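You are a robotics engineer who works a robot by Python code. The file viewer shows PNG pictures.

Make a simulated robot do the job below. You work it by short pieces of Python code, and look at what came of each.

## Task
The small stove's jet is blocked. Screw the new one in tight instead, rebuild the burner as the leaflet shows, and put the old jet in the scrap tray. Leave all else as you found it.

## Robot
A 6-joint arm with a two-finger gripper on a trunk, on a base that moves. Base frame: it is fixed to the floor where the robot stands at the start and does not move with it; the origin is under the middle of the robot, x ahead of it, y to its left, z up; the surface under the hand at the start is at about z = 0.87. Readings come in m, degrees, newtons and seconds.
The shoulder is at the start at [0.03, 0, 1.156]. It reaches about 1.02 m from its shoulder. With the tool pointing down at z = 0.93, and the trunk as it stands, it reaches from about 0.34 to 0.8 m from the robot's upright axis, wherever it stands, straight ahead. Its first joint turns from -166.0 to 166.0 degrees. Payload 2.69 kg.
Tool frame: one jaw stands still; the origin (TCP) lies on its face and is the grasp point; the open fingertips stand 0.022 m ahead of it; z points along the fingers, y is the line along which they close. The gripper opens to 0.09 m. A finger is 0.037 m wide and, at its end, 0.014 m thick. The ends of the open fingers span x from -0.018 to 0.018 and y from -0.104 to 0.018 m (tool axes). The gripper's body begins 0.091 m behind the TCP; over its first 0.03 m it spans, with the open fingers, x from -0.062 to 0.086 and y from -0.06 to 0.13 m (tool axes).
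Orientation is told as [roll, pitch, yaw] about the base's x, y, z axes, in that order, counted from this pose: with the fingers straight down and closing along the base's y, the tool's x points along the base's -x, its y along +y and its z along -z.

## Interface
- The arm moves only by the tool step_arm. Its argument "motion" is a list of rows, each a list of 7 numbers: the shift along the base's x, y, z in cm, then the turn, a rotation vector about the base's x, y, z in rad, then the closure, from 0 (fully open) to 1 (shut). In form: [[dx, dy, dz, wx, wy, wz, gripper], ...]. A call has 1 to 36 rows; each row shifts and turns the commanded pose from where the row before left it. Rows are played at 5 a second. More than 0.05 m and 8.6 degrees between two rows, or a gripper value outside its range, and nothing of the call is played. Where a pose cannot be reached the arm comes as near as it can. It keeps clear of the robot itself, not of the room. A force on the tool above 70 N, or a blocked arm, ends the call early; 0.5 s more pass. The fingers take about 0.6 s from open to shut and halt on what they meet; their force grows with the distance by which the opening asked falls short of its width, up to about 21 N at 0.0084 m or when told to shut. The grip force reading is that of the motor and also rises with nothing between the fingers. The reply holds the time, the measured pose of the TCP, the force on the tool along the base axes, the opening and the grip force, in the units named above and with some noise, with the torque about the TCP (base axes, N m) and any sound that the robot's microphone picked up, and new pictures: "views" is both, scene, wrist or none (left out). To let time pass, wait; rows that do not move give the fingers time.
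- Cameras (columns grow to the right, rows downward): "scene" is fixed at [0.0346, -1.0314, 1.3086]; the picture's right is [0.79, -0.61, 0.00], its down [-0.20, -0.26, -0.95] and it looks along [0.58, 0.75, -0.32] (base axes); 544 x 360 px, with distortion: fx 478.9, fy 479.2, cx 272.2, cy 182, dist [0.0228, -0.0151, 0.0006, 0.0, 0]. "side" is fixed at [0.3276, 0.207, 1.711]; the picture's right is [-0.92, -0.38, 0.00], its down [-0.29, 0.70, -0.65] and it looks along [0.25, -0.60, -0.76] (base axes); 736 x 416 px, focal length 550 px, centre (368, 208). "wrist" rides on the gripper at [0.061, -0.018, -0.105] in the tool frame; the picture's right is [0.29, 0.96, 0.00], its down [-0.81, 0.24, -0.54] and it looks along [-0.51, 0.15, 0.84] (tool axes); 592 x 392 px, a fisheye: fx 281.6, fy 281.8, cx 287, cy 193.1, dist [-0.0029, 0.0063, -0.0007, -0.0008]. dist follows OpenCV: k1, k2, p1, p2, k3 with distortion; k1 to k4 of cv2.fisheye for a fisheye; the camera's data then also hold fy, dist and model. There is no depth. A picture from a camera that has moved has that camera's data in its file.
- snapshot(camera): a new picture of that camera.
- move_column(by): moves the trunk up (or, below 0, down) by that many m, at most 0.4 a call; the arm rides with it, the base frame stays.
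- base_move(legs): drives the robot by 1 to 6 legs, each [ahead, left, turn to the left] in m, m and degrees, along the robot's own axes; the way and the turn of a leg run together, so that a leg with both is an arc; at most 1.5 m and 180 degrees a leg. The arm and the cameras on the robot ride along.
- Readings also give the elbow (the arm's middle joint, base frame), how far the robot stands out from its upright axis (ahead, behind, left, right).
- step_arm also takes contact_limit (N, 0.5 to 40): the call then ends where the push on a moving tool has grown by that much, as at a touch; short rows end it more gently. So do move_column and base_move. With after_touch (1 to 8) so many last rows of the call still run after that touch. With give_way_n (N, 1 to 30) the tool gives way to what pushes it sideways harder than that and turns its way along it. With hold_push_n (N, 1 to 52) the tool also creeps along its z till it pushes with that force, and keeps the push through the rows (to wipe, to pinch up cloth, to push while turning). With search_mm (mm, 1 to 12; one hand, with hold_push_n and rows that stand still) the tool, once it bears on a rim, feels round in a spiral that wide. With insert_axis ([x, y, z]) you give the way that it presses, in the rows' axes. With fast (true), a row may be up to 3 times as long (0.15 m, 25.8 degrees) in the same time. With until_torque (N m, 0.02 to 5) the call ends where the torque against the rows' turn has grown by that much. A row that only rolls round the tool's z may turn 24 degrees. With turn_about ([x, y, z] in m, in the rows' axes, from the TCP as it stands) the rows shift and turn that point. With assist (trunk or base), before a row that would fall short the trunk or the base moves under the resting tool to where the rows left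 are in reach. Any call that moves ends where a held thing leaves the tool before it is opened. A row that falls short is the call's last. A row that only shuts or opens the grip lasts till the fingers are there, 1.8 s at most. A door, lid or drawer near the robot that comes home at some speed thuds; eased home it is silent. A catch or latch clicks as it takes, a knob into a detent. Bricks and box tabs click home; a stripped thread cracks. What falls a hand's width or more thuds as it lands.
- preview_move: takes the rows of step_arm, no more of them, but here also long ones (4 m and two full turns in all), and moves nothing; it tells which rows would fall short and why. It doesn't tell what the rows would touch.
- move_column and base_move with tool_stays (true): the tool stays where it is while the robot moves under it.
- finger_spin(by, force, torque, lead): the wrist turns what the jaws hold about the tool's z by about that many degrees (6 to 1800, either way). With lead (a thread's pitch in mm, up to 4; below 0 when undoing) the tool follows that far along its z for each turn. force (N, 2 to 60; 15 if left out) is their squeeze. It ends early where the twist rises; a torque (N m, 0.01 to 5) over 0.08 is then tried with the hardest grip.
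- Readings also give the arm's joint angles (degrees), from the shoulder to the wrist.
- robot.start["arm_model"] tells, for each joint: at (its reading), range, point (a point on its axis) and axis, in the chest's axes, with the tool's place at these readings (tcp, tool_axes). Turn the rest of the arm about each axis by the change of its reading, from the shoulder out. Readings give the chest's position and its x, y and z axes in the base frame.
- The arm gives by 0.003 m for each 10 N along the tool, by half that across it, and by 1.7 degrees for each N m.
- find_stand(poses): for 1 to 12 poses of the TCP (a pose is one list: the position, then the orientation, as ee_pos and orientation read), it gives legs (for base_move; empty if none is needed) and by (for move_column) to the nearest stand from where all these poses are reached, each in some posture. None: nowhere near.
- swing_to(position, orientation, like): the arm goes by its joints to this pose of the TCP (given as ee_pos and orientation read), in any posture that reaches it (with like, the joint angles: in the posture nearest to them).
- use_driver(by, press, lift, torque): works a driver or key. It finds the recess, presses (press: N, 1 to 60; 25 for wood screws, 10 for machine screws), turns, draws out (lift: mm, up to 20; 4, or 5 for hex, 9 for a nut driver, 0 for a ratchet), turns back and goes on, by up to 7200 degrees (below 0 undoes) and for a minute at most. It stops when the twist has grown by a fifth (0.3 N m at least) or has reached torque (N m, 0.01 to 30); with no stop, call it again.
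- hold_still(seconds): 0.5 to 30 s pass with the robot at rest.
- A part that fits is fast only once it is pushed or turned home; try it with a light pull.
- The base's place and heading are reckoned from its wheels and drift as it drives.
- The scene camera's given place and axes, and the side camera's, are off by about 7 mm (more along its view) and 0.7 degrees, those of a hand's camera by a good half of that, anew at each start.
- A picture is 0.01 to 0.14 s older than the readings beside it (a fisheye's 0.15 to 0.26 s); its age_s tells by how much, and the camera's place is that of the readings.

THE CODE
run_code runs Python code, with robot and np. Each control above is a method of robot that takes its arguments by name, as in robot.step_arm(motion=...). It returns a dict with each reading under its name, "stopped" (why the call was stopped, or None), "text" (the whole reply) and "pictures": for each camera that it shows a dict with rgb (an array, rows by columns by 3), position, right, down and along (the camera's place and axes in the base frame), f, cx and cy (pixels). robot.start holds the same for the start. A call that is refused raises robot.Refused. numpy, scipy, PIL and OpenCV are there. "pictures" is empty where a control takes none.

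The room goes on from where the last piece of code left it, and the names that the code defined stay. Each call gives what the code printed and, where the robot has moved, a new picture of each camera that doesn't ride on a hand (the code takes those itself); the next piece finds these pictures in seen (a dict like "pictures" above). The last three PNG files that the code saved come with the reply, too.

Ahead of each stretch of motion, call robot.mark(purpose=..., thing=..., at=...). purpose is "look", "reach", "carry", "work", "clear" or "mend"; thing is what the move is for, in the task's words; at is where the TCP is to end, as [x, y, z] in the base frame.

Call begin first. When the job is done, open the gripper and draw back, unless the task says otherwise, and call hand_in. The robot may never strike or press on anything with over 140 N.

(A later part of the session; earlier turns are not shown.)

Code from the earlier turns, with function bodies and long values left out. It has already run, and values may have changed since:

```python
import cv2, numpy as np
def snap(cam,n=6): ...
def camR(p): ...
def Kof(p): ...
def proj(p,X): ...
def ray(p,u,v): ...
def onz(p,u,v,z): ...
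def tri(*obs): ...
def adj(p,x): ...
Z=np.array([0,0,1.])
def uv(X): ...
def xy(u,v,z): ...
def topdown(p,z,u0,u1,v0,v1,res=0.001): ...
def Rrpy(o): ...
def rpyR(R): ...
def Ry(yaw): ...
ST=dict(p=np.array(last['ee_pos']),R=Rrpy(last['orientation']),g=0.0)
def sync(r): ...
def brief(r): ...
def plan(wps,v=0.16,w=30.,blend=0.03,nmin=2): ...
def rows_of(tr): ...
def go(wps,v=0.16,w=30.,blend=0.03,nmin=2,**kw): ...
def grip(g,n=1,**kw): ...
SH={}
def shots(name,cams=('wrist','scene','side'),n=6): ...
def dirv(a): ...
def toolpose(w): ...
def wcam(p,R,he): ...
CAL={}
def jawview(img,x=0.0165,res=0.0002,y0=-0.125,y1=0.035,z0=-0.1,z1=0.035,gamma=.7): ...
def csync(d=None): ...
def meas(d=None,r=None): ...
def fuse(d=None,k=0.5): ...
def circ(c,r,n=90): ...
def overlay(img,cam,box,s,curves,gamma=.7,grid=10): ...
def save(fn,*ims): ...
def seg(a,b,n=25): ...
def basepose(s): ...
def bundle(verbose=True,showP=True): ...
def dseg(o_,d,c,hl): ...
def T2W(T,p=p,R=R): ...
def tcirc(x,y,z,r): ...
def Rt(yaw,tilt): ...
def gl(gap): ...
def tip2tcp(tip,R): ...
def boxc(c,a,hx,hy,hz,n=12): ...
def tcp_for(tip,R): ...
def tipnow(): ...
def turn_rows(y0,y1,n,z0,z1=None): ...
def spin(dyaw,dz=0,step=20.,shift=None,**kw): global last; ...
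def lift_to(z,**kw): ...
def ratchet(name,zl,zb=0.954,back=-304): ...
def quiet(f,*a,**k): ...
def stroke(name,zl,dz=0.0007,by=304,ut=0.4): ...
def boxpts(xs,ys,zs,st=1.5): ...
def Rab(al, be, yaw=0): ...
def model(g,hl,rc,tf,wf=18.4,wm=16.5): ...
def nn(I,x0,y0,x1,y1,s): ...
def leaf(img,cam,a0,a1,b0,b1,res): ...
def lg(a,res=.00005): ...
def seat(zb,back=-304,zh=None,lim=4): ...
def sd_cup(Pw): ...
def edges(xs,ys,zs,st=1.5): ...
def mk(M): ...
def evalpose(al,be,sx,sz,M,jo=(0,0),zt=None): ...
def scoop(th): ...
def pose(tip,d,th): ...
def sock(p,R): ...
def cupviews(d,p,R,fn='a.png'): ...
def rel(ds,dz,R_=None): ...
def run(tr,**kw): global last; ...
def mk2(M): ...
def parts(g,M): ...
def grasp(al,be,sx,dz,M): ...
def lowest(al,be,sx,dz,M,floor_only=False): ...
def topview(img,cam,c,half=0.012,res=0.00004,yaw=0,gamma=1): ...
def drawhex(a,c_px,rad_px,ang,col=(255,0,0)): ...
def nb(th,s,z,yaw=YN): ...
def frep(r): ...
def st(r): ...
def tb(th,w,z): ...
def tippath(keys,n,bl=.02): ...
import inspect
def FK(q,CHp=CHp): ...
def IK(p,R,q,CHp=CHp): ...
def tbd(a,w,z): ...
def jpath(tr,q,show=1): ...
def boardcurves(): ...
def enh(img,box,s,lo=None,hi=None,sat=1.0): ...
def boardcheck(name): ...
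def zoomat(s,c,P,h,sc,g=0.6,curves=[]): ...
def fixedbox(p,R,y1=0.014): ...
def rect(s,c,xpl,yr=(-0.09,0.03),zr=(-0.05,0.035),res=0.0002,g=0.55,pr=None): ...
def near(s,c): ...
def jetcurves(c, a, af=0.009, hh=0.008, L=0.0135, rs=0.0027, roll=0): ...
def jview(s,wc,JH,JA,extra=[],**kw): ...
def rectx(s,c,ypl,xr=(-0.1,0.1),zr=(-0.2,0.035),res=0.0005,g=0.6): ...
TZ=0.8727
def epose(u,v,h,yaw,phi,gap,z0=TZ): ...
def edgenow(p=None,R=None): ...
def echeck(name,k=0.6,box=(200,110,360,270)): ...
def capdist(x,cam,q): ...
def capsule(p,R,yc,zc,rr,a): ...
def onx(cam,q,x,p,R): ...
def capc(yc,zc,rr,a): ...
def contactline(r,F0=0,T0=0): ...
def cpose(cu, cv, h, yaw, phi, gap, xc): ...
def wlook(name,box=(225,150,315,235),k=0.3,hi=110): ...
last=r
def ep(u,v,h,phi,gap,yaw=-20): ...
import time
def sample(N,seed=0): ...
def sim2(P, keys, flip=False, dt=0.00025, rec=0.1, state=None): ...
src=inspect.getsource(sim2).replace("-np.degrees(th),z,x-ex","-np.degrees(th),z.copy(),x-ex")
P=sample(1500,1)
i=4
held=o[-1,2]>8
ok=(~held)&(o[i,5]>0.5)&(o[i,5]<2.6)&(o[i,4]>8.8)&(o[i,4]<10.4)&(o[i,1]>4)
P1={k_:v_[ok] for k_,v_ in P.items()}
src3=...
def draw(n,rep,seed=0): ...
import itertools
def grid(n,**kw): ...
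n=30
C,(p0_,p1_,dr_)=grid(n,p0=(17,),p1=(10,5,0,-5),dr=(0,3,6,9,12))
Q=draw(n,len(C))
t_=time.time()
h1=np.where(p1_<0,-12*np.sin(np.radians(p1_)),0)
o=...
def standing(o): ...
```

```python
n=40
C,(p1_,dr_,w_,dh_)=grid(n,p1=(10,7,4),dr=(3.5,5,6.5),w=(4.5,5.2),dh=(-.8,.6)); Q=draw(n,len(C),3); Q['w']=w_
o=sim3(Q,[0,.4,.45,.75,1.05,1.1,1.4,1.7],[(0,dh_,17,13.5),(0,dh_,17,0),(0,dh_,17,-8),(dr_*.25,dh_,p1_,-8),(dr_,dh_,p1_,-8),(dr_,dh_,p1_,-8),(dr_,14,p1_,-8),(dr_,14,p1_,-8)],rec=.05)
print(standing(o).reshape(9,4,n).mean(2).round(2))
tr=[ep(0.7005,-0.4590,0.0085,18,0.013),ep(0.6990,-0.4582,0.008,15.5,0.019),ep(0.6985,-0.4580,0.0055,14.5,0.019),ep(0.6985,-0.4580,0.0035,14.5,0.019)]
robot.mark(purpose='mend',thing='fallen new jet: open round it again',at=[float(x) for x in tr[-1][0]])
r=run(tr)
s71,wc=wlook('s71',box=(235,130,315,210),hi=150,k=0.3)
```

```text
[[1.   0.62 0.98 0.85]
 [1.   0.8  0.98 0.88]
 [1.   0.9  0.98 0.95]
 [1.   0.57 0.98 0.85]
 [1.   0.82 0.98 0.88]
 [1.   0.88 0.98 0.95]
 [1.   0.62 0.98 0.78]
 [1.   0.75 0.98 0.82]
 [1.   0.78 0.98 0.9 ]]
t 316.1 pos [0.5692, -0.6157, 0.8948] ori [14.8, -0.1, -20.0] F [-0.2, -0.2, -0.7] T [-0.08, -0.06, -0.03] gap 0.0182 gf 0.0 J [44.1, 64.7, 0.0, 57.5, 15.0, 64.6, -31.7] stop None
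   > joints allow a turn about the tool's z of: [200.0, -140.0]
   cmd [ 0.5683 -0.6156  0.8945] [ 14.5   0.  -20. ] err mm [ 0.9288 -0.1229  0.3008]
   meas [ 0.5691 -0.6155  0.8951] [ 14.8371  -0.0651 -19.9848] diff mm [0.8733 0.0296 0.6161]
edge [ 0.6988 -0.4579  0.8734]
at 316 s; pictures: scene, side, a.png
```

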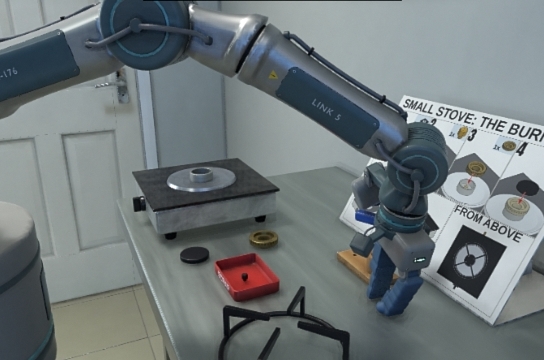

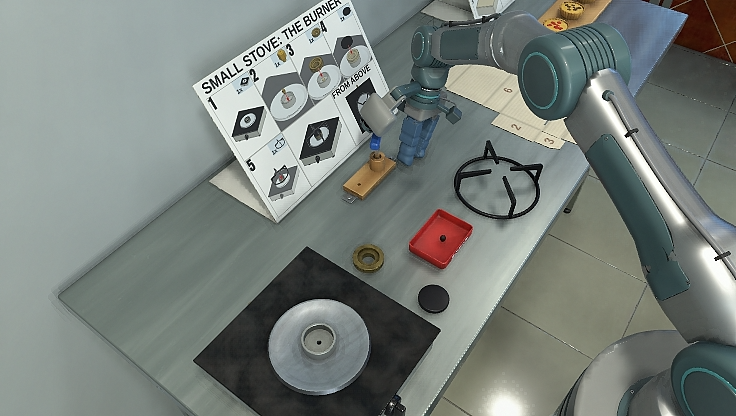

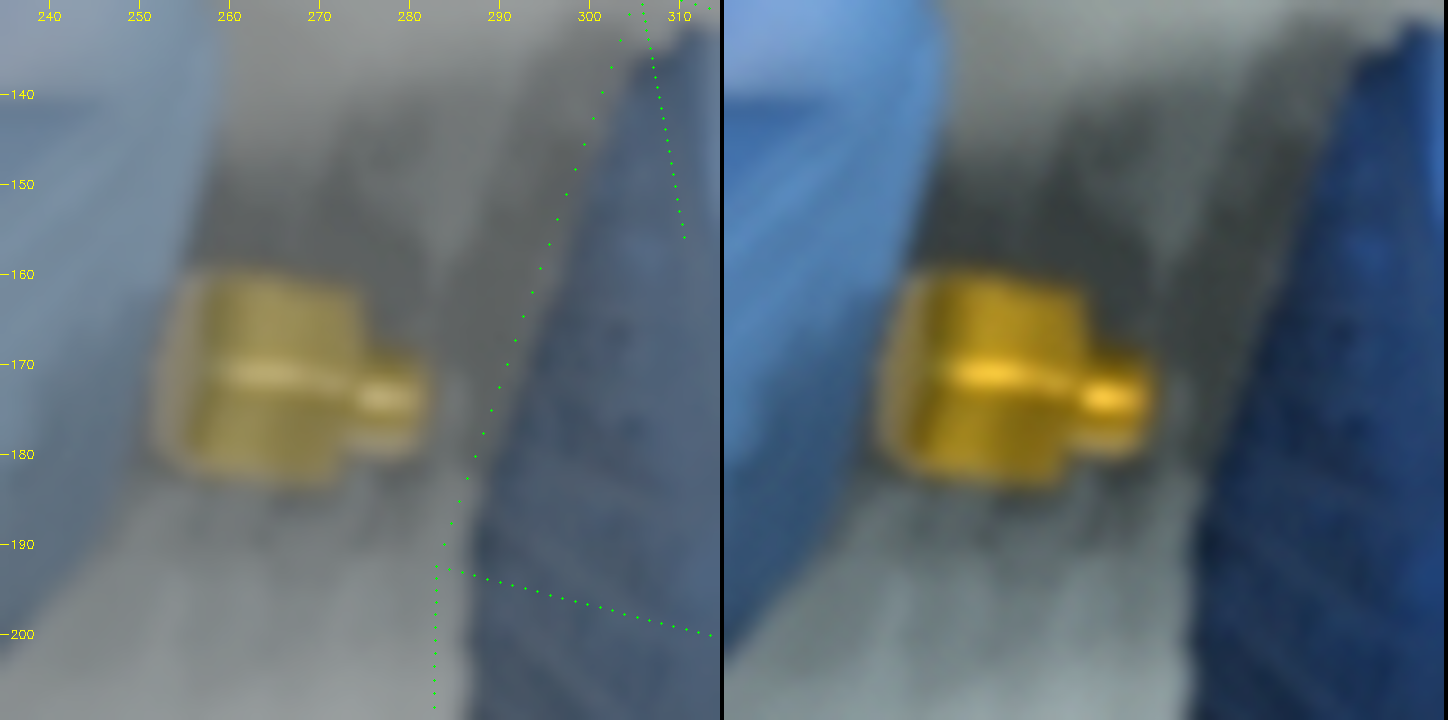

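```python
Y=-16; uu=0.6988
tr=[ep(uu,-0.4590,0.0015,14.5,0.019,-18),ep(uu,-0.4600,0.0005,15,0.0157,Y),ep(uu,-0.4608,0.0002,16.5,0.0157,Y),ep(uu,-0.4610,-0.0003,17,0.0124,Y),ep(uu,-0.4610,-0.0007,17,0.0093,Y),ep(uu,-0.4610,-0.0007,17,0.0062,Y),ep(uu,-0.4610,-0.0007,17,0.0,Y),ep(uu,-0.4610,-0.0007,17,0.0,Y)]
robot.mark(purpose='mend',thing='fallen new jet: stand it on its tip',at=[float(x) for x in tr[-1][0]])
r=run(tr)
tr=[ep(uu,-0.4610+d,-0.0007,f,0.0,Y) for d,f in ((0.0002,15.5),(0.0006,13),(0.0011,10.5),(0.0017,8.5),(0.0028,8),(0.004,8),(0.005,8),(0.0056,8))]
r=run(tr)
tr=plan([(ST['p']+Z*0.022,None,None)],0.025,20,0.001)
r=run(tr)
s72=shots('s72',n=20)
JS=xy(0.702,-0.461,0.877)
save('a.png',zoomat('s72','scene',JS,26,15,0.55),zoomat('s72','side',JS,20,19,0.55))
```

```text
t 323.1 pos [0.5679, -0.6191, 0.8924] ori [16.9, 0.0, -16.1] F [0.6, 0.5, 3.3] T [-0.02, 0.0, -0.03] gap 0.0058 gf 2.9 J [44.8, 67.1, 0.0, 53.3, 15.8, 68.5, -36.0] stop None
   > mean force: [0.27, 0.48, 3.56]
   > joints allow a turn about the tool's z of: [200.0, -130.0]
   cmd [ 0.568  -0.6196  0.89  ] [ 17.   0. -16.] err mm [-0.0632  0.4696  2.3613]
t 325.2 pos [0.5696, -0.6107, 0.8917] ori [9.0, -0.5, -15.6] F [0.4, 0.2, 0.2] T [0.0, -0.05, 0.03] gap 0.0 gf 16.7 J [42.1, 62.6, 0.0, 61.4, 9.6, 59.7, -31.8] stop stopped in row 8: the held thing left the tool; the commanded pose is now the measured one
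   > joints allow a turn about the tool's z of: [200.0, -140.0]
   > stopped in row 8: the held thing left the tool; the commanded pose is now the measured one
   cmd [ 0.5702 -0.6109  0.8908] [  8.   0. -16.] err mm [-0.6185  0.1892  0.9141]
   stopped at [ 0.5695 -0.6113  0.8927]
t 327.1 pos [0.5709, -0.6102, 0.9148] ori [8.7, -0.4, -15.9] F [0.4, -0.4, -0.8] T [0.0, 0.0, 0.0] gap 0.0 gf 16.7 J [42.0, 60.9, 0.0, 61.4, 9.2, 61.4, -31.3] stop None
   > joints allow a turn about the tool's z of: [200.0, -140.0]
   cmd [ 0.5695 -0.6113  0.9147] [  9.0052  -0.495  -15.6558] err mm [1.4055 1.0882 0.0704]
at 327 s; pictures: scene, side, a.png
```

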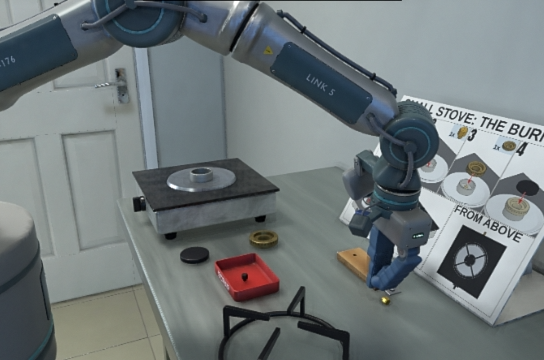

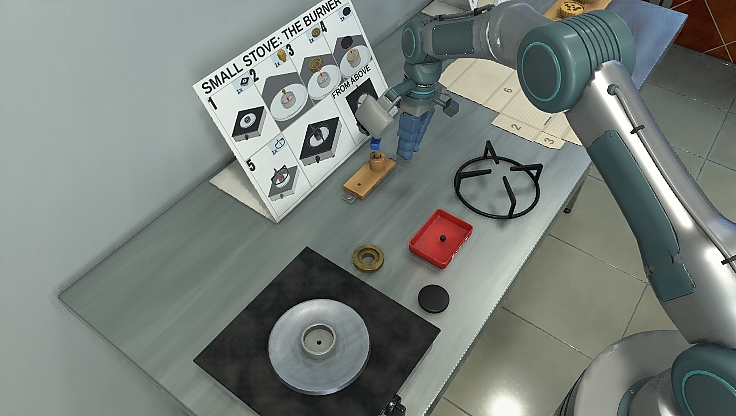

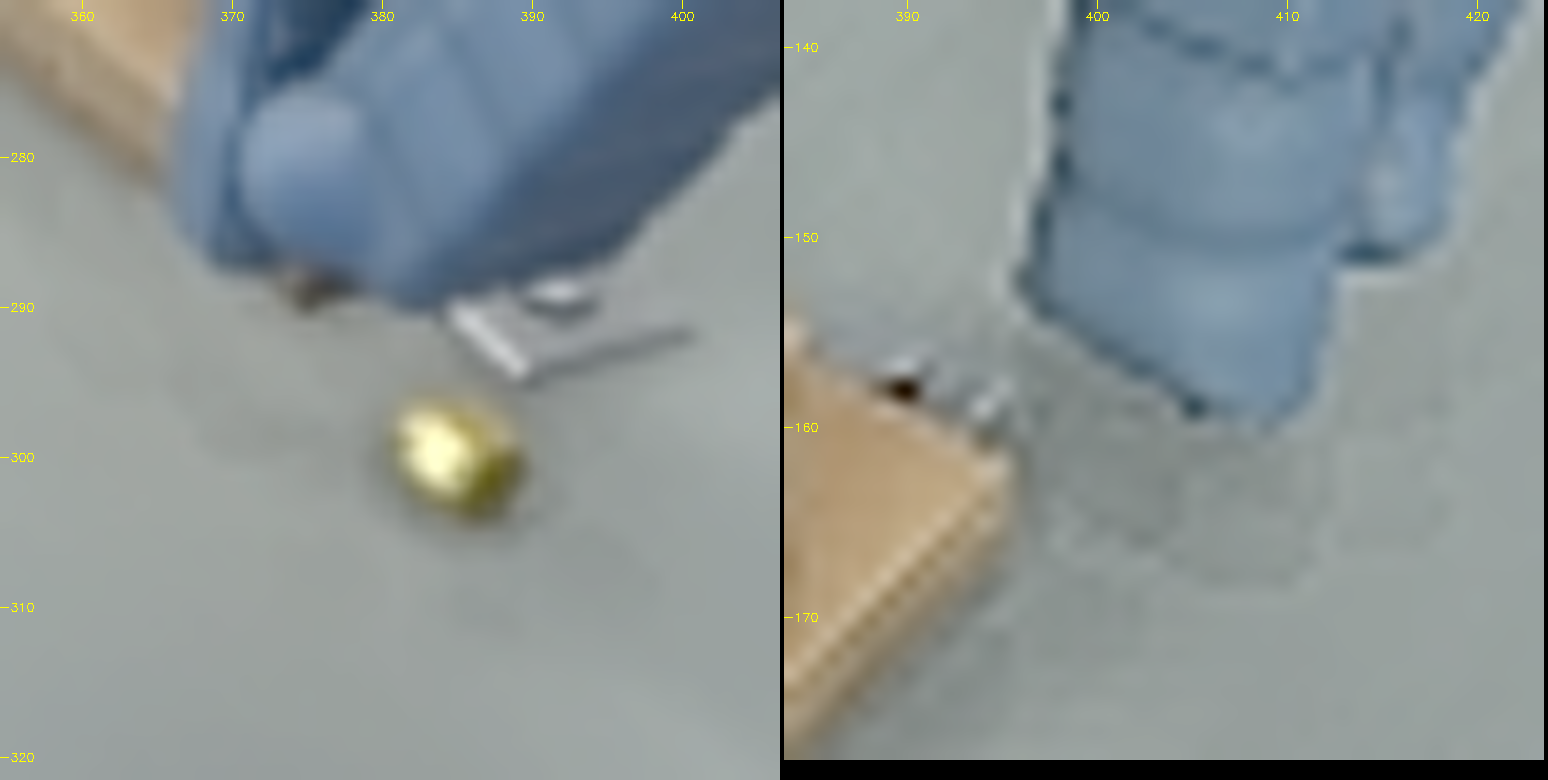

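```python
import time, inspect
print(ST['p'],rpyR(ST['R']),edgenow())
s=shots('s73',n=10)
from PIL import Image
Image.fromarray(s['scene']['rgb']).resize((1088,720),Image.LANCZOS).save('a.png')
Image.fromarray(s['side']['rgb']).resize((1104,624),Image.LANCZOS).save('b.png')
Image.fromarray(s['wrist']['rgb']).resize((1184,784),Image.LANCZOS).save('c.png')
print(last['text'])
```

```text
[ 0.5695 -0.6113  0.9147] [  9.0052  -0.495  -15.6558] [ 0.6984 -0.4556  0.893 ]
t: 327.1
ee_pos: [0.5709, -0.6102, 0.9148]
orientation: [8.7, -0.4, -15.9]
wrist_force: [0.4, -0.4, -0.8]
wrist_torque: [0.0, 0.0, 0.0]
finger_gap: 0.0
finger_force: 16.7
joint angles: [42.0, 60.9, 0.0, 61.4, 9.2, 61.4, -31.3]
elbow: [0.3063, -0.4114, 1.3191]
joints allow a turn about the tool's z of: [200.0, -140.0]
trunk travel left (down, up): [-0.225, 0.315]
robot x, y, heading: [-0.0012, -0.1664, -0.3]
stands out: [0.673, 0.27, 0.27, 0.541]
chest position: [0.0031, -0.1671, 1.1554]
chest axes: [[1.0, -0.0054, -0.0034], [0.0054, 1.0, 0.0026], [0.0033, -0.0026, 1.0]]
at 327 s; pictures: a.png, b.png, c.png
```

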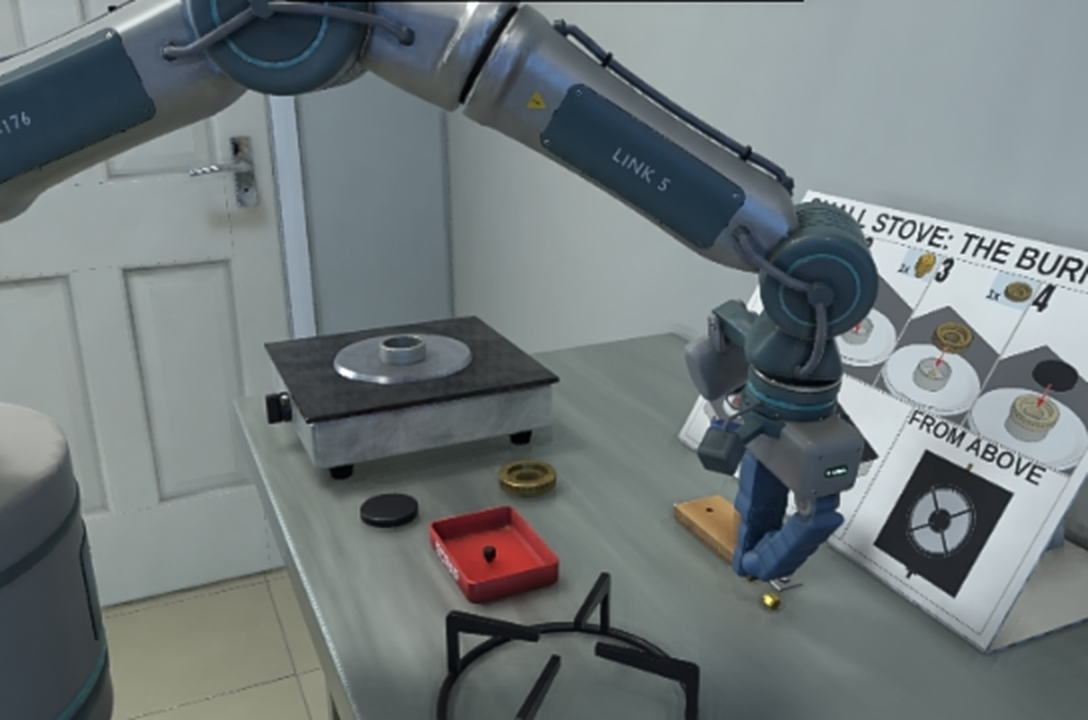

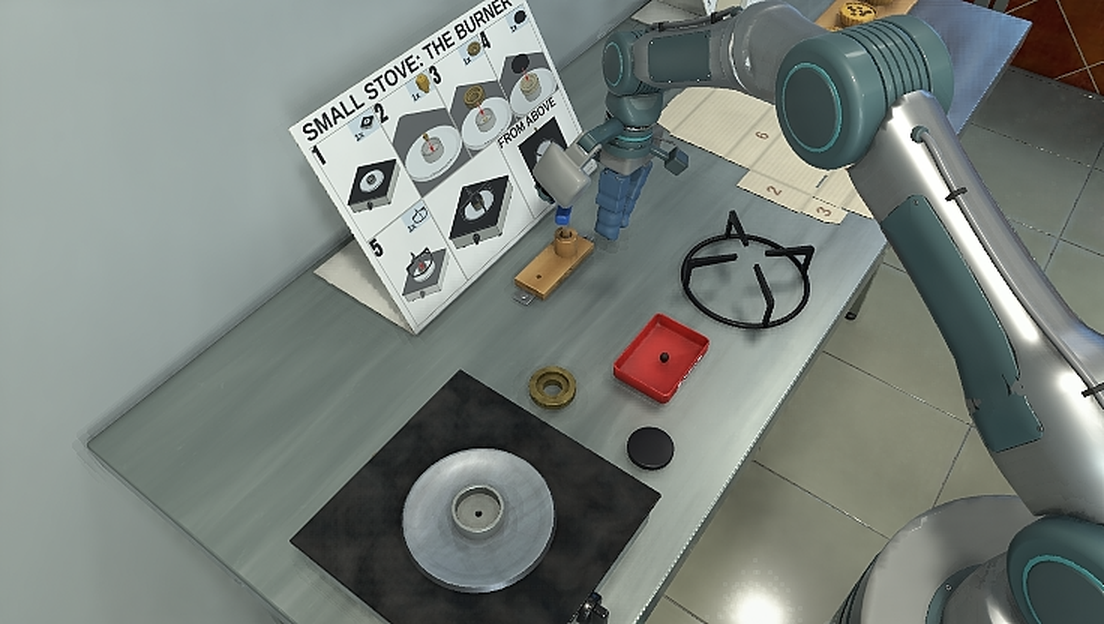

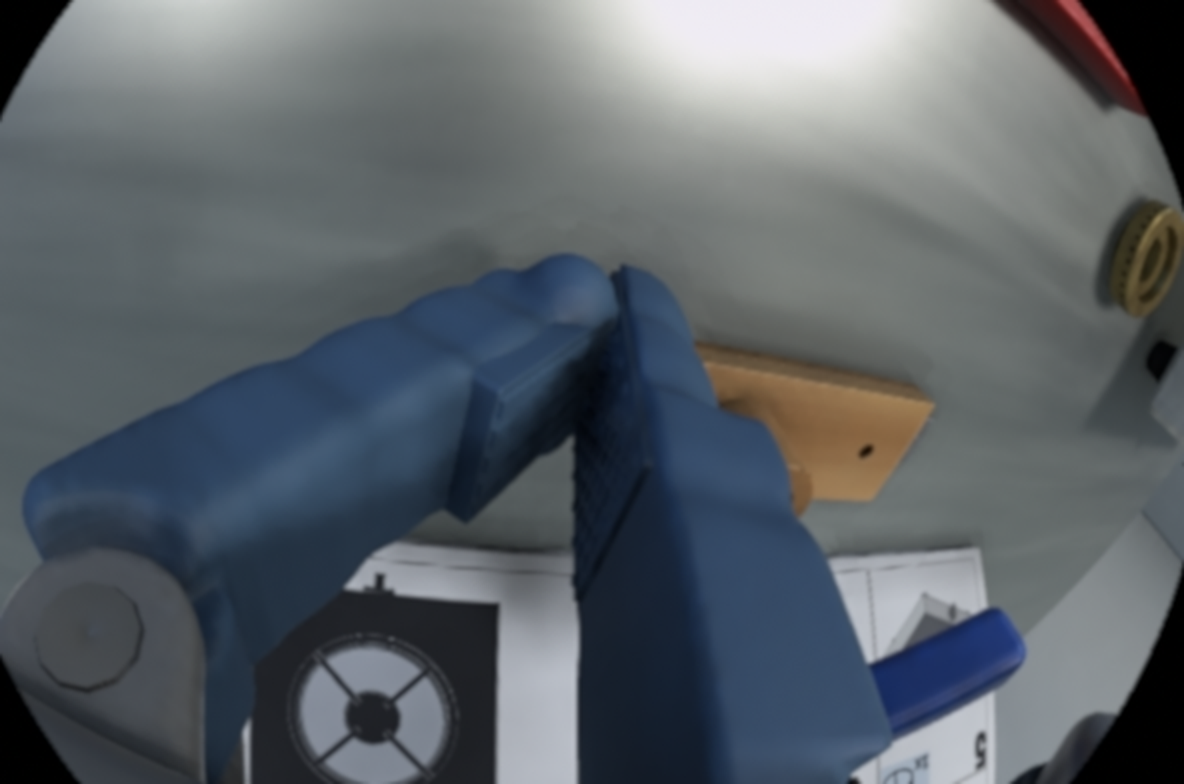

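```python
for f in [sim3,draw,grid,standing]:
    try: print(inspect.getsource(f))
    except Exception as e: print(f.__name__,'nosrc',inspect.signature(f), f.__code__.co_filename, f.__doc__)
print({k:(round(float(np.min(v)),2),round(float(np.max(v)),2)) for k,v in P1.items()})
import linecache
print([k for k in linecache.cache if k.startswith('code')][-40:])
print(open('printed.txt').read()[-300:])
```

```text
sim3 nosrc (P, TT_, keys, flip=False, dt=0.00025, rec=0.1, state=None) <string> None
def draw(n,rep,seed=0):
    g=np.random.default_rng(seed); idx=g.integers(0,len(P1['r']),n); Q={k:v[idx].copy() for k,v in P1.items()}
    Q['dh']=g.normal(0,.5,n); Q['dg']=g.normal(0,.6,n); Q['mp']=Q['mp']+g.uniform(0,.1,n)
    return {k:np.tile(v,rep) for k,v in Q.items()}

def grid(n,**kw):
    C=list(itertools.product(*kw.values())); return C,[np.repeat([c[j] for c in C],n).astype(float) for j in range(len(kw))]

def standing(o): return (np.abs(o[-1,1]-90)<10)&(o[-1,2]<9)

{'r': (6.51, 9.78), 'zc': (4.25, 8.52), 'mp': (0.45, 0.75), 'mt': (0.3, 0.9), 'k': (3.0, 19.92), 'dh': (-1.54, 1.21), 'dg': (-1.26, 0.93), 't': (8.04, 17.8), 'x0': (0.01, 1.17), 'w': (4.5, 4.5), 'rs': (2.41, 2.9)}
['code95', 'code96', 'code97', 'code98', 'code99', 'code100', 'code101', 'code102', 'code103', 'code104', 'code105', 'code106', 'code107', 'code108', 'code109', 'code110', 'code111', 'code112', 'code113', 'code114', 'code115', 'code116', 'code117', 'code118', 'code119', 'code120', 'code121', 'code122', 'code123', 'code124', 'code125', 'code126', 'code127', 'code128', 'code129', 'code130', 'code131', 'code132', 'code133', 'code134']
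at 327 s; pictures: none, as the robot has not moved
```

```python
from PIL import ImageDraw
def drawstate(o,i,j,P,ph,ez=0,S=9):
    im=Image.new('RGB',(300,230),'white'); d=ImageDraw.Draw(im)
    def T(x,z): return (210+x*S,215-z*S)
    d.line([T(-40,0),T(20,0)],fill='black')
    t,th,z,x,g,fm,Fz=o[i,:,j]; th=-np.radians(th); ez=ez+Fz/3.3+P['dh'][j]
    w,rs=P['w'][j],P['rs'][j]
    pts=[(8,rs),(8,-rs),(3,-rs),(3,-w),(-5.3,-w),(-5.3,w),(3,w),(3,rs)]
    d.polygon([T(x+a*np.cos(th)-b*np.sin(th),z+a*np.sin(th)+b*np.cos(th)) for a,b in pts],fill='orange',outline='black')
    p=np.radians(ph); cp,sp=np.cos(p),np.sin(p)
    d.line([T(0-25*sp,ez+25*cp),T(0,ez),T(12*cp,ez+12*sp)],fill='blue',width=2)
    PY,PZ=-49.,-82.5; r=P['r'][j]; RR=np.hypot(PY+18.2+r,P['zc'][j]-PZ); cy=-(g+r); cz=PZ+np.sqrt(RR**2-(cy-PY)**2); CX=cy*cp+(cz-22)*sp; CZ=ez+cy*sp-(cz-22)*cp
    d.ellipse([T(CX-r,CZ+r),T(CX+r,CZ-r)],outline='blue',width=2)
    d.text((2,2),f't{t:.2f} pitch{-np.degrees(th):.0f} gap{g:.1f} f{fm:.0f} Fz{Fz:.1f} r{r:.1f}',fill='black')
    return im
Q=draw(4,1,3)
tt=[0,.4,.45,.75,1.05,1.1,1.4,1.7]; ks=[(0,-.7,17,13.5),(0,-.7,17,0),(0,-.7,17,-8),(1.4,-.7,8,-8),(5.6,-.7,8,-8),(5.6,-.7,8,-8),(5.6,14,8,-8),(5.6,14,8,-8)]
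o=sim3(Q,tt,ks,rec=.05)
idx=[2,4,6,8,10,15,21,26]
W=Image.new('RGB',(1200,230*4),'white')
for j in range(2):
    for n_,i in enumerate(idx):
        t=o[i,0,j]; W.paste(drawstate(o,i,j,Q,np.interp(t,tt,[k[2] for k in ks]),np.interp(t,tt,[k[1] for k in ks])),(300*(n_%4),230*(2*j+n_//4)))
W.save('a.png')
JS=xy(0.702,-0.467,0.877)
save('b.png',zoomat('s73','scene',JS,20,19,0.55),zoomat('s72','scene',JS,20,19,0.55))
```

```text
at 327 s; pictures: a.png, b.png
```

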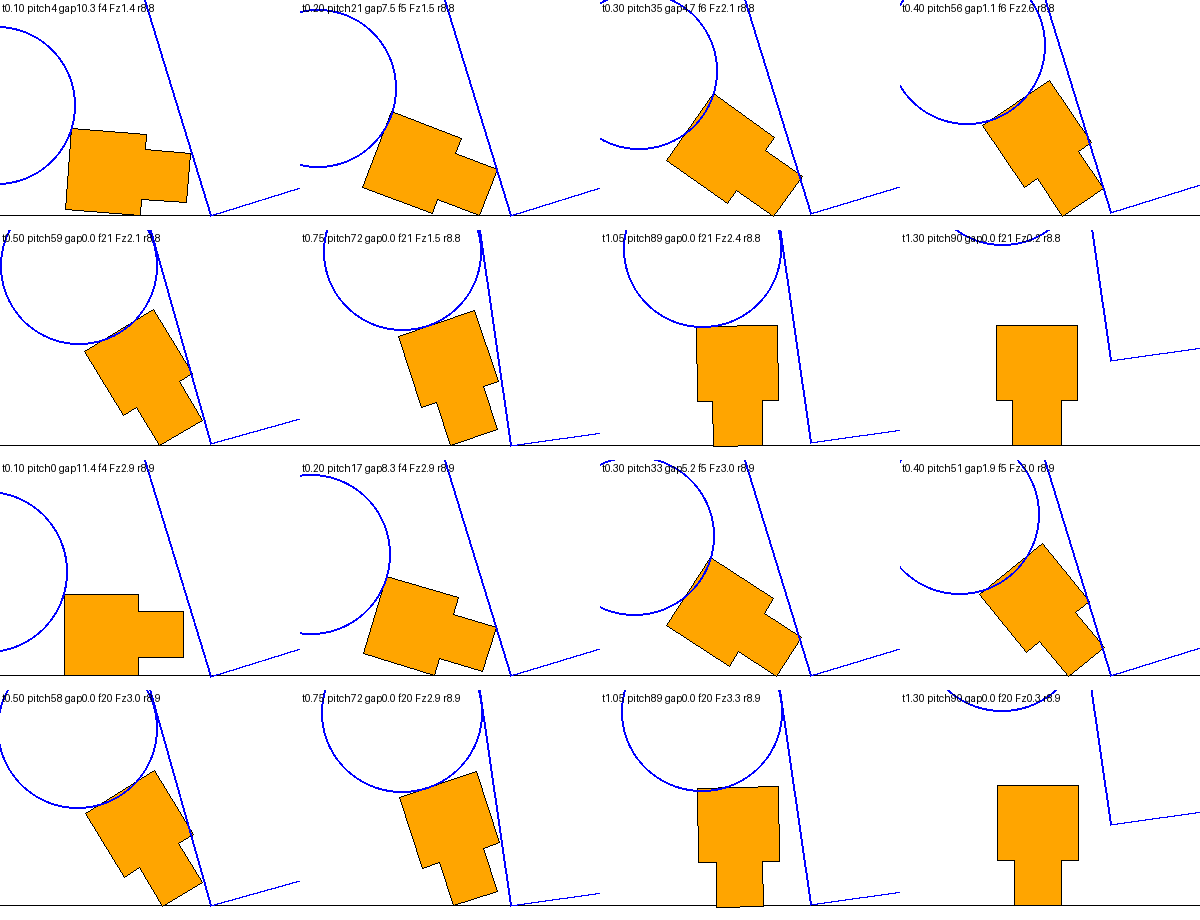

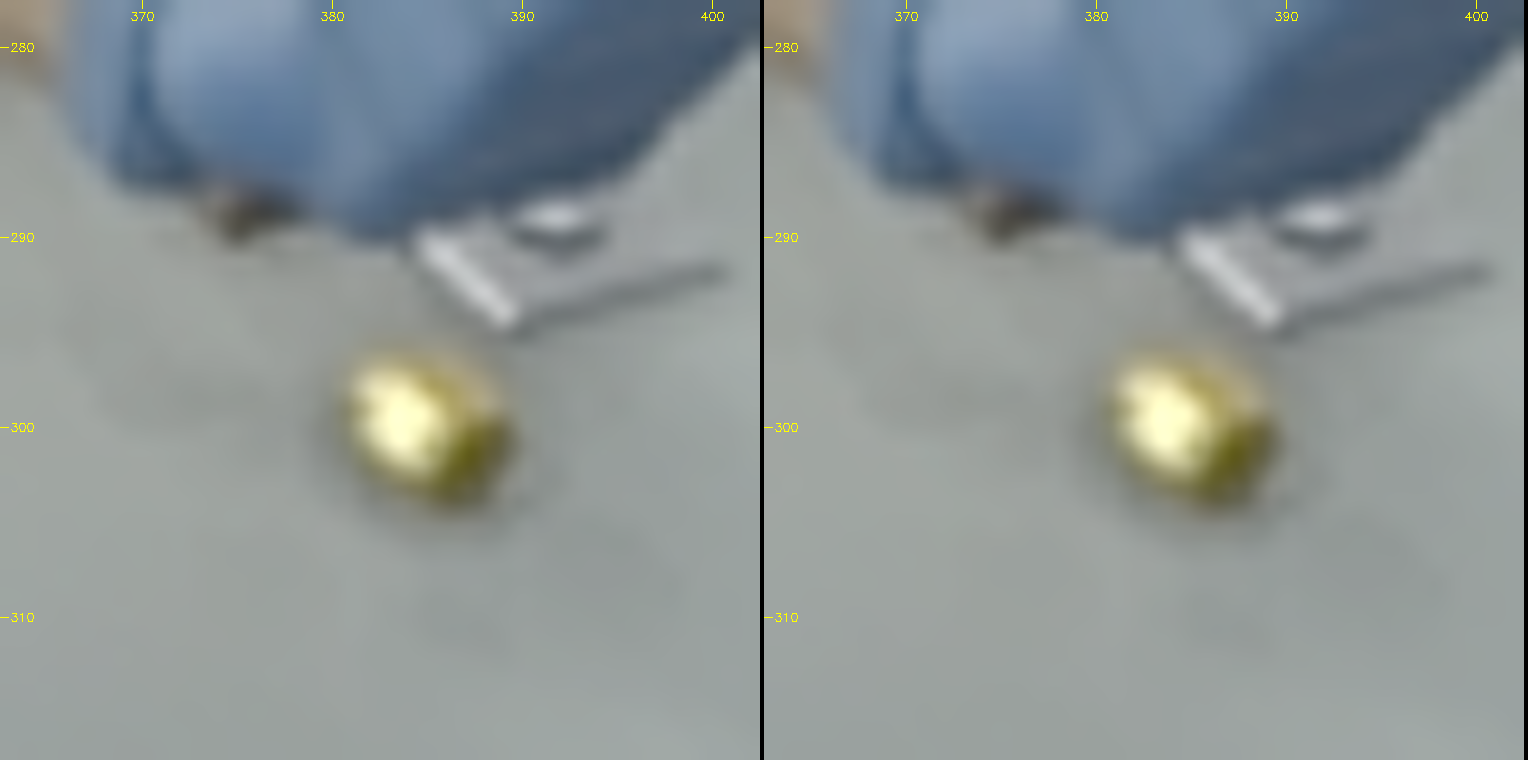

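```python
fuse(SH['s73'],0.5)
Y=-16; uu=0.6988
tr=[ep(uu,-0.4558,0.0222,9.8,0.008,Y),ep(uu,-0.4561,0.019,11.5,0.016,Y),ep(uu,-0.4565,0.0145,13.3,0.019,Y),ep(uu,-0.4569,0.0095,14.3,0.019,Y),ep(uu,-0.457,0.0055,14.5,0.019,Y),ep(uu,-0.457,0.0035,14.5,0.019,Y)]
robot.mark(purpose='mend',thing='fallen new jet: open round it again',at=[float(x) for x in tr[-1][0]])
r=run(tr)
s74,wc=wlook('s74',box=(235,130,315,210),hi=150,k=0.3)
save('b.png',enh(SH['s71']['wrist']['rgb'],(235,130,315,210),9,0,150,1.3),enh(s74['wrist']['rgb'],(235,130,315,210),9,0,150,1.3))
```

```text
meas [ 0.571  -0.6104  0.9147] [  8.7899  -0.4592 -15.7961] diff mm [ 1.4903  0.8943 -0.0751]
t 328.9 pos [0.5703, -0.6143, 0.8949] ori [14.2, 0.0, -16.1] F [-0.1, 0.1, -0.1] T [0.0, 0.03, -0.02] gap 0.0193 gf 0.0 J [43.8, 65.1, 0.0, 56.3, 13.7, 65.6, -34.5] stop None
   > joints allow a turn about the tool's z of: [200.0, -130.0]
   cmd [ 0.5692 -0.6148  0.8945] [ 14.5   0.  -16. ] err mm [1.1348 0.4954 0.4008]
   meas [ 0.5705 -0.615   0.8951] [ 14.2179  -0.045  -16.0244] diff mm [ 1.3149 -0.2526  0.5962]
edge [ 0.6992 -0.457   0.8734]
at 329 s; pictures: scene, side, a.png, b.png
```

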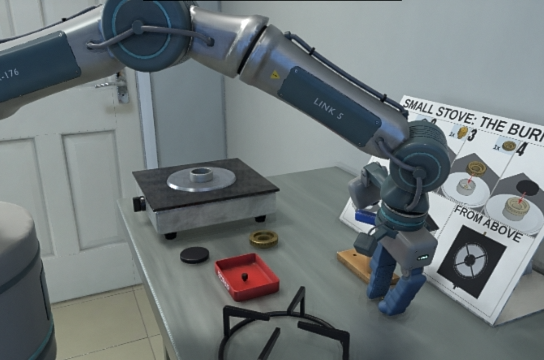

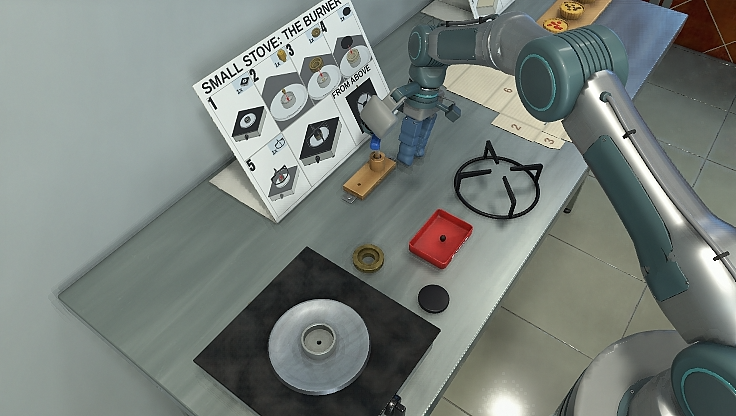

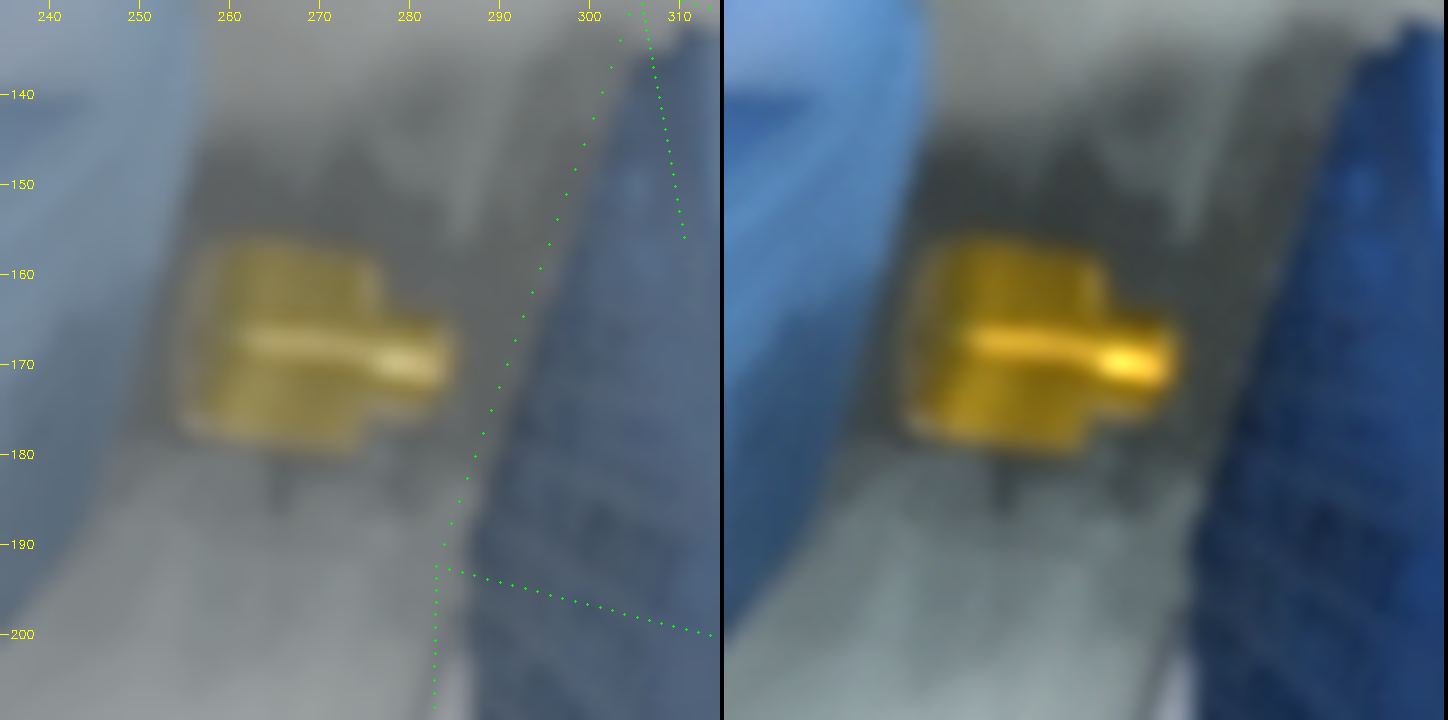

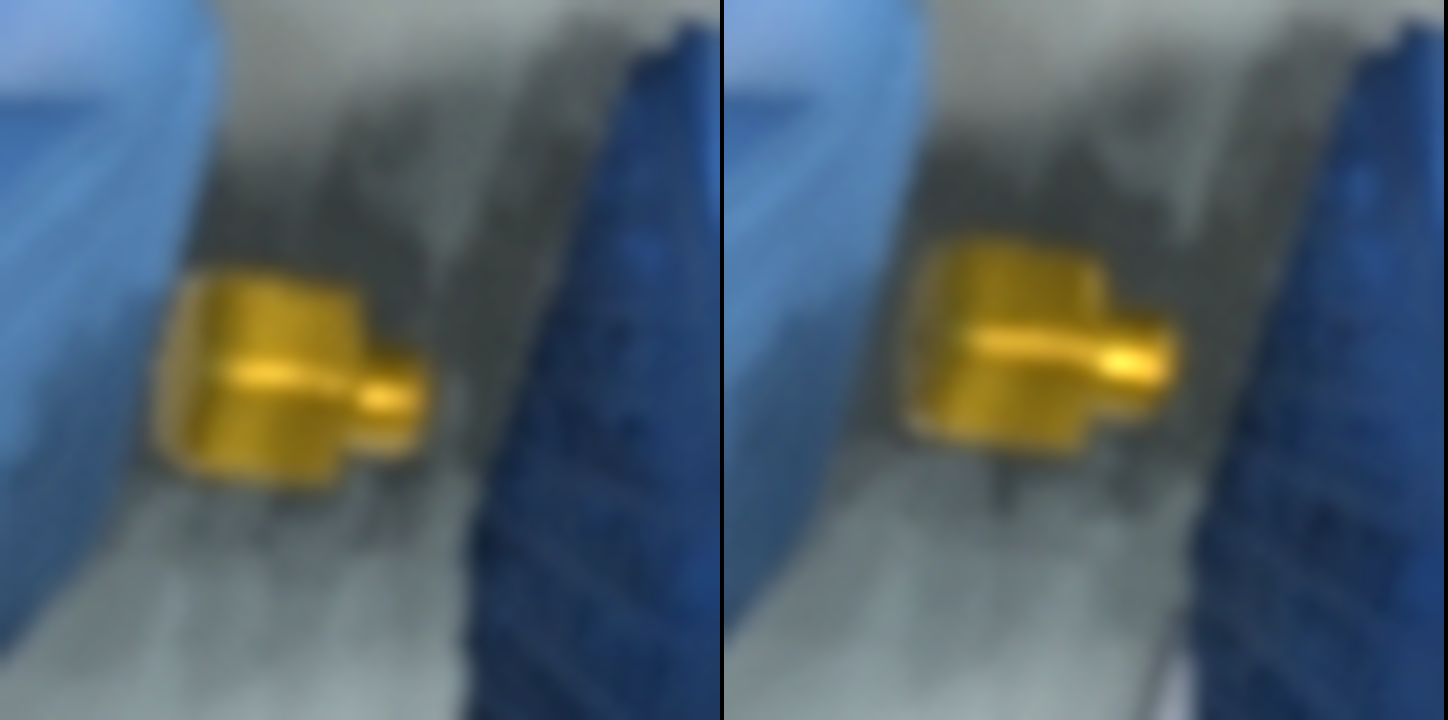

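```python
ims=[]
box=(245,145,300,195)
for az in (74,80,86):
    a=dirv(az)
    cen=onz(wc,267.5,167.8,TZ+0.0045-0.002)
    c=cen-a*0.0042
    print(az,uv(cen),uv(c),uv(c+a*0.0133))
    ims.append(overlay(s74['wrist']['rgb'],wc,box,9,jetcurves(c,a,hh=.0083,L=.0133),0.5,10))
save('a.png',*ims)
for nm in ('s71','s74'):
    d=SH[nm]; w_=wcam(*d['pose'],CAL['he']); print(nm,rpyR(d['pose'][1]))
    pts={'s71':[(260,160),(274.5,162.3),(259.5,182.5),(271.5,184.2)],'s74':[(262,155.8),(276,157.8),(260,178.6),(274,180.3)]}[nm]
    Pp=[onz(w_,*p,TZ+0.003) for p in pts]
    for i in (0,2):
        dd=Pp[i+1]-Pp[i]; print(np.degrees(np.arctan2(dd[1],dd[0])))
```

```text
74 [ 0.7028 -0.4696  0.8752] [ 0.7026 -0.4738  0.8752] [ 0.7032 -0.4605  0.8752]
80 [ 0.7028 -0.4696  0.8752] [ 0.7031 -0.4738  0.8752] [ 0.7022 -0.4605  0.8752]
86 [ 0.7028 -0.4696  0.8752] [ 0.7035 -0.4737  0.8752] [ 0.7013 -0.4606  0.8752]
s71 [ 14.6011  -0.0195 -19.9954]
69.03504597766958
68.41471037955314
s74 [ 14.4154  -0.0135 -16.0073]
74.40579116046982
74.1022006951913
at 329 s; pictures: a.png
```

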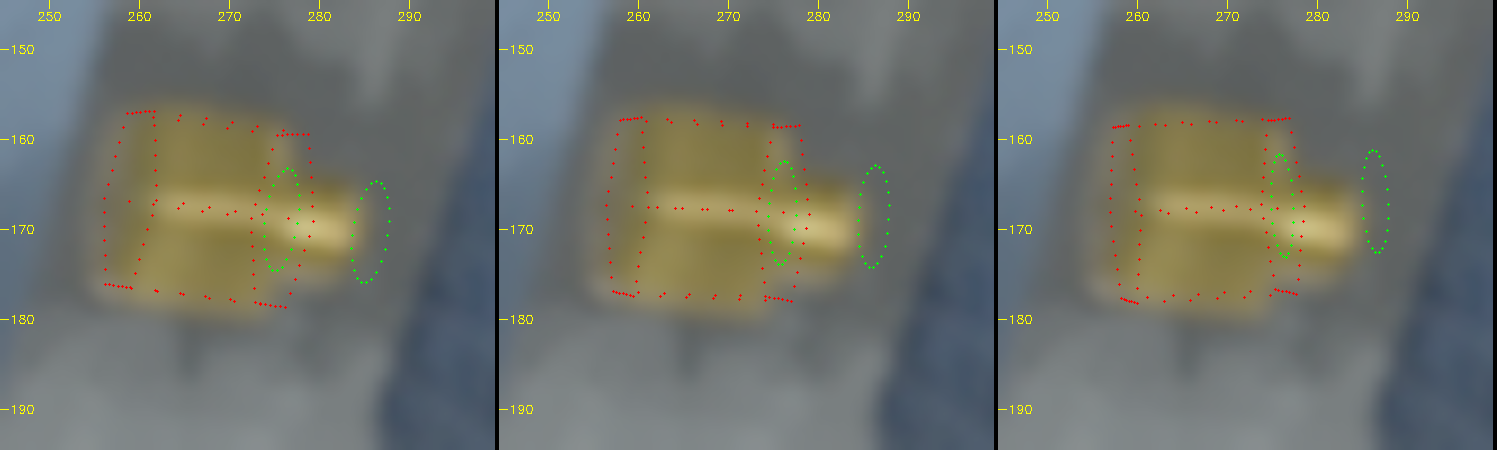

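```python
uu=0.6998; ve=-0.4604
tr=[ep(uu,-0.4582,0.0015,14.5,0.019,Y),ep(uu,-0.4594,0.0005,15,0.0157,Y),ep(uu,ve+.0002,0.0002,16.5,0.0157,Y),ep(uu,ve,-0.0003,17,0.0124,Y),ep(uu,ve,-0.0007,17,0.0093,Y),ep(uu,ve,-0.0007,17,0.0062,Y),ep(uu,ve,-0.0007,17,0.0062,Y),ep(uu,ve,-0.0007,17,0.0062,Y)]
robot.mark(purpose='mend',thing='fallen new jet: stand it on its tip',at=[float(x) for x in tr[-1][0]])
r=run(tr); print(r['text'])
s75=shots('s75',n=20)
save('a.png',enh(s75['wrist']['rgb'],(255,130,335,210),9,0,120,1.3),zoomat('s75','scene',JS,20,18,0.55))
```

```text
t 331.0 pos [0.57, -0.6196, 0.892] ori [17.0, -0.2, -16.0] F [0.5, 0.4, 4.7] T [0.04, -0.01, -0.01] gap 0.008 gf 7.7 J [44.8, 67.4, 0.0, 52.6, 16.0, 68.9, -36.1] stop None
   > mean force: [0.48, 0.05, 4.57]
   > joints allow a turn about the tool's z of: [200.0, -130.0]
   cmd [ 0.5691 -0.6192  0.89  ] [ 17.   0. -16.] err mm [ 0.9232 -0.3764  1.9613]
t: 331.0
ee_pos: [0.57, -0.6196, 0.892]
orientation: [17.0, -0.2, -16.0]
wrist_force: [0.5, 0.4, 4.7]
mean force: [0.48, 0.05, 4.57]
wrist_torque: [0.04, -0.01, -0.01]
finger_gap: 0.008
finger_force: 7.7
joint angles: [44.8, 67.4, 0.0, 52.6, 16.0, 68.9, -36.1]
elbow: [0.3053, -0.4401, 1.2777]
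joints allow a turn about the tool's z of: [200.0, -130.0]
trunk travel left (down, up): [-0.225, 0.315]
robot x, y, heading: [-0.0012, -0.1664, -0.3]
stands out: [0.668, 0.27, 0.27, 0.583]
chest position: [0.0026, -0.1669, 1.1554]
chest axes: [[1.0, -0.0054, -0.0029], [0.0054, 1.0, 0.0024], [0.0029, -0.0025, 1.0]]
at 331 s; pictures: scene, side, a.png
```

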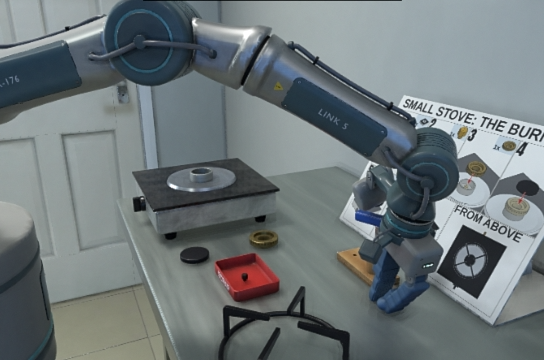

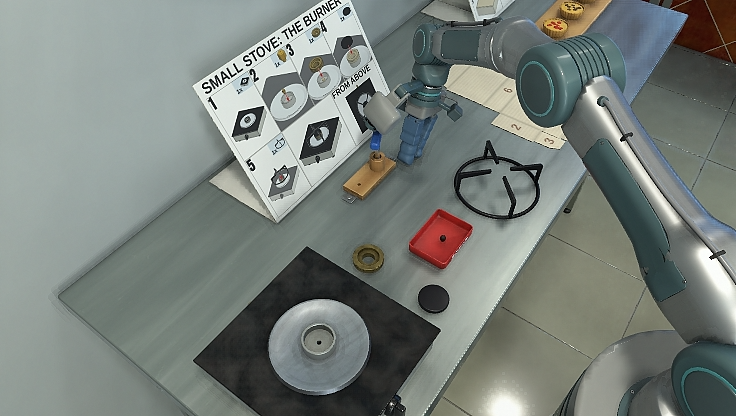

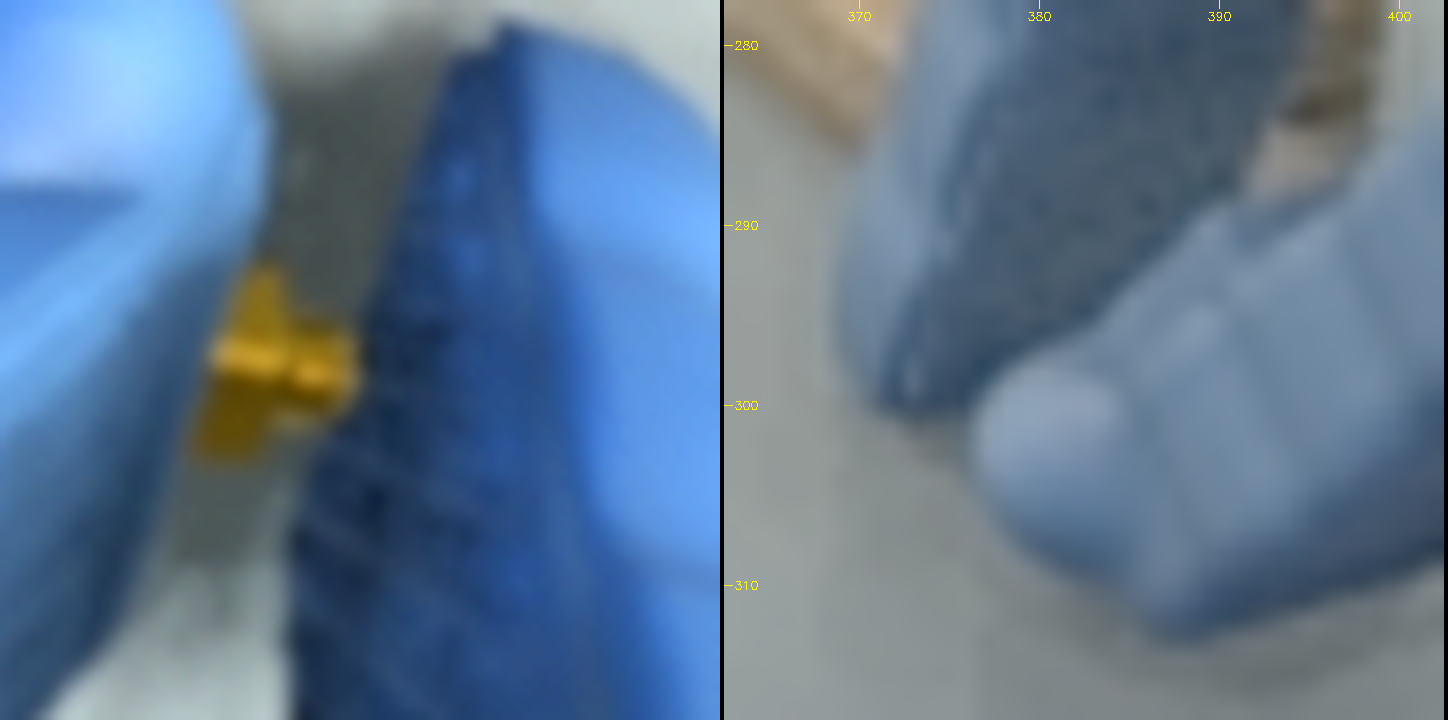

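```python
r=grip(1.0,2); 
r=robot.hold_still(seconds=0.6); last=r; brief(r)
s76=shots('s76',n=20)
save('a.png',enh(s76['wrist']['rgb'],(255,130,335,210),9,0,120,1.3),zoomat('s76','scene',JS,20,18,0.55))
```

```text
t 336.4 pos [0.57, -0.6197, 0.892] ori [17.0, -0.2, -16.0] F [0.1, -0.1, 4.9] T [0.01, 0.02, -0.02] gap 0.008 gf 8.1 J [44.8, 67.4, 0.0, 52.6, 16.0, 68.9, -36.1] stop None
   > mean force: [0.05, 0.11, 4.53]
   > joints allow a turn about the tool's z of: [200.0, -130.0]
   cmd [ 0.5691 -0.6192  0.89  ] [ 17.   0. -16.] err mm [ 0.9232 -0.4764  1.9613]
t 337.0 pos [0.57, -0.6197, 0.892] ori [17.0, -0.2, -16.0] F [0.0, 0.2, 5.5] T [0.02, 0.02, 0.01] gap 0.008 gf 7.4 J [44.8, 67.4, 0.0, 52.6, 16.0, 68.9, -36.1] stop None
   > mean force: [0.01, 0.23, 4.67]
at 337 s; pictures: scene, side, a.png
```

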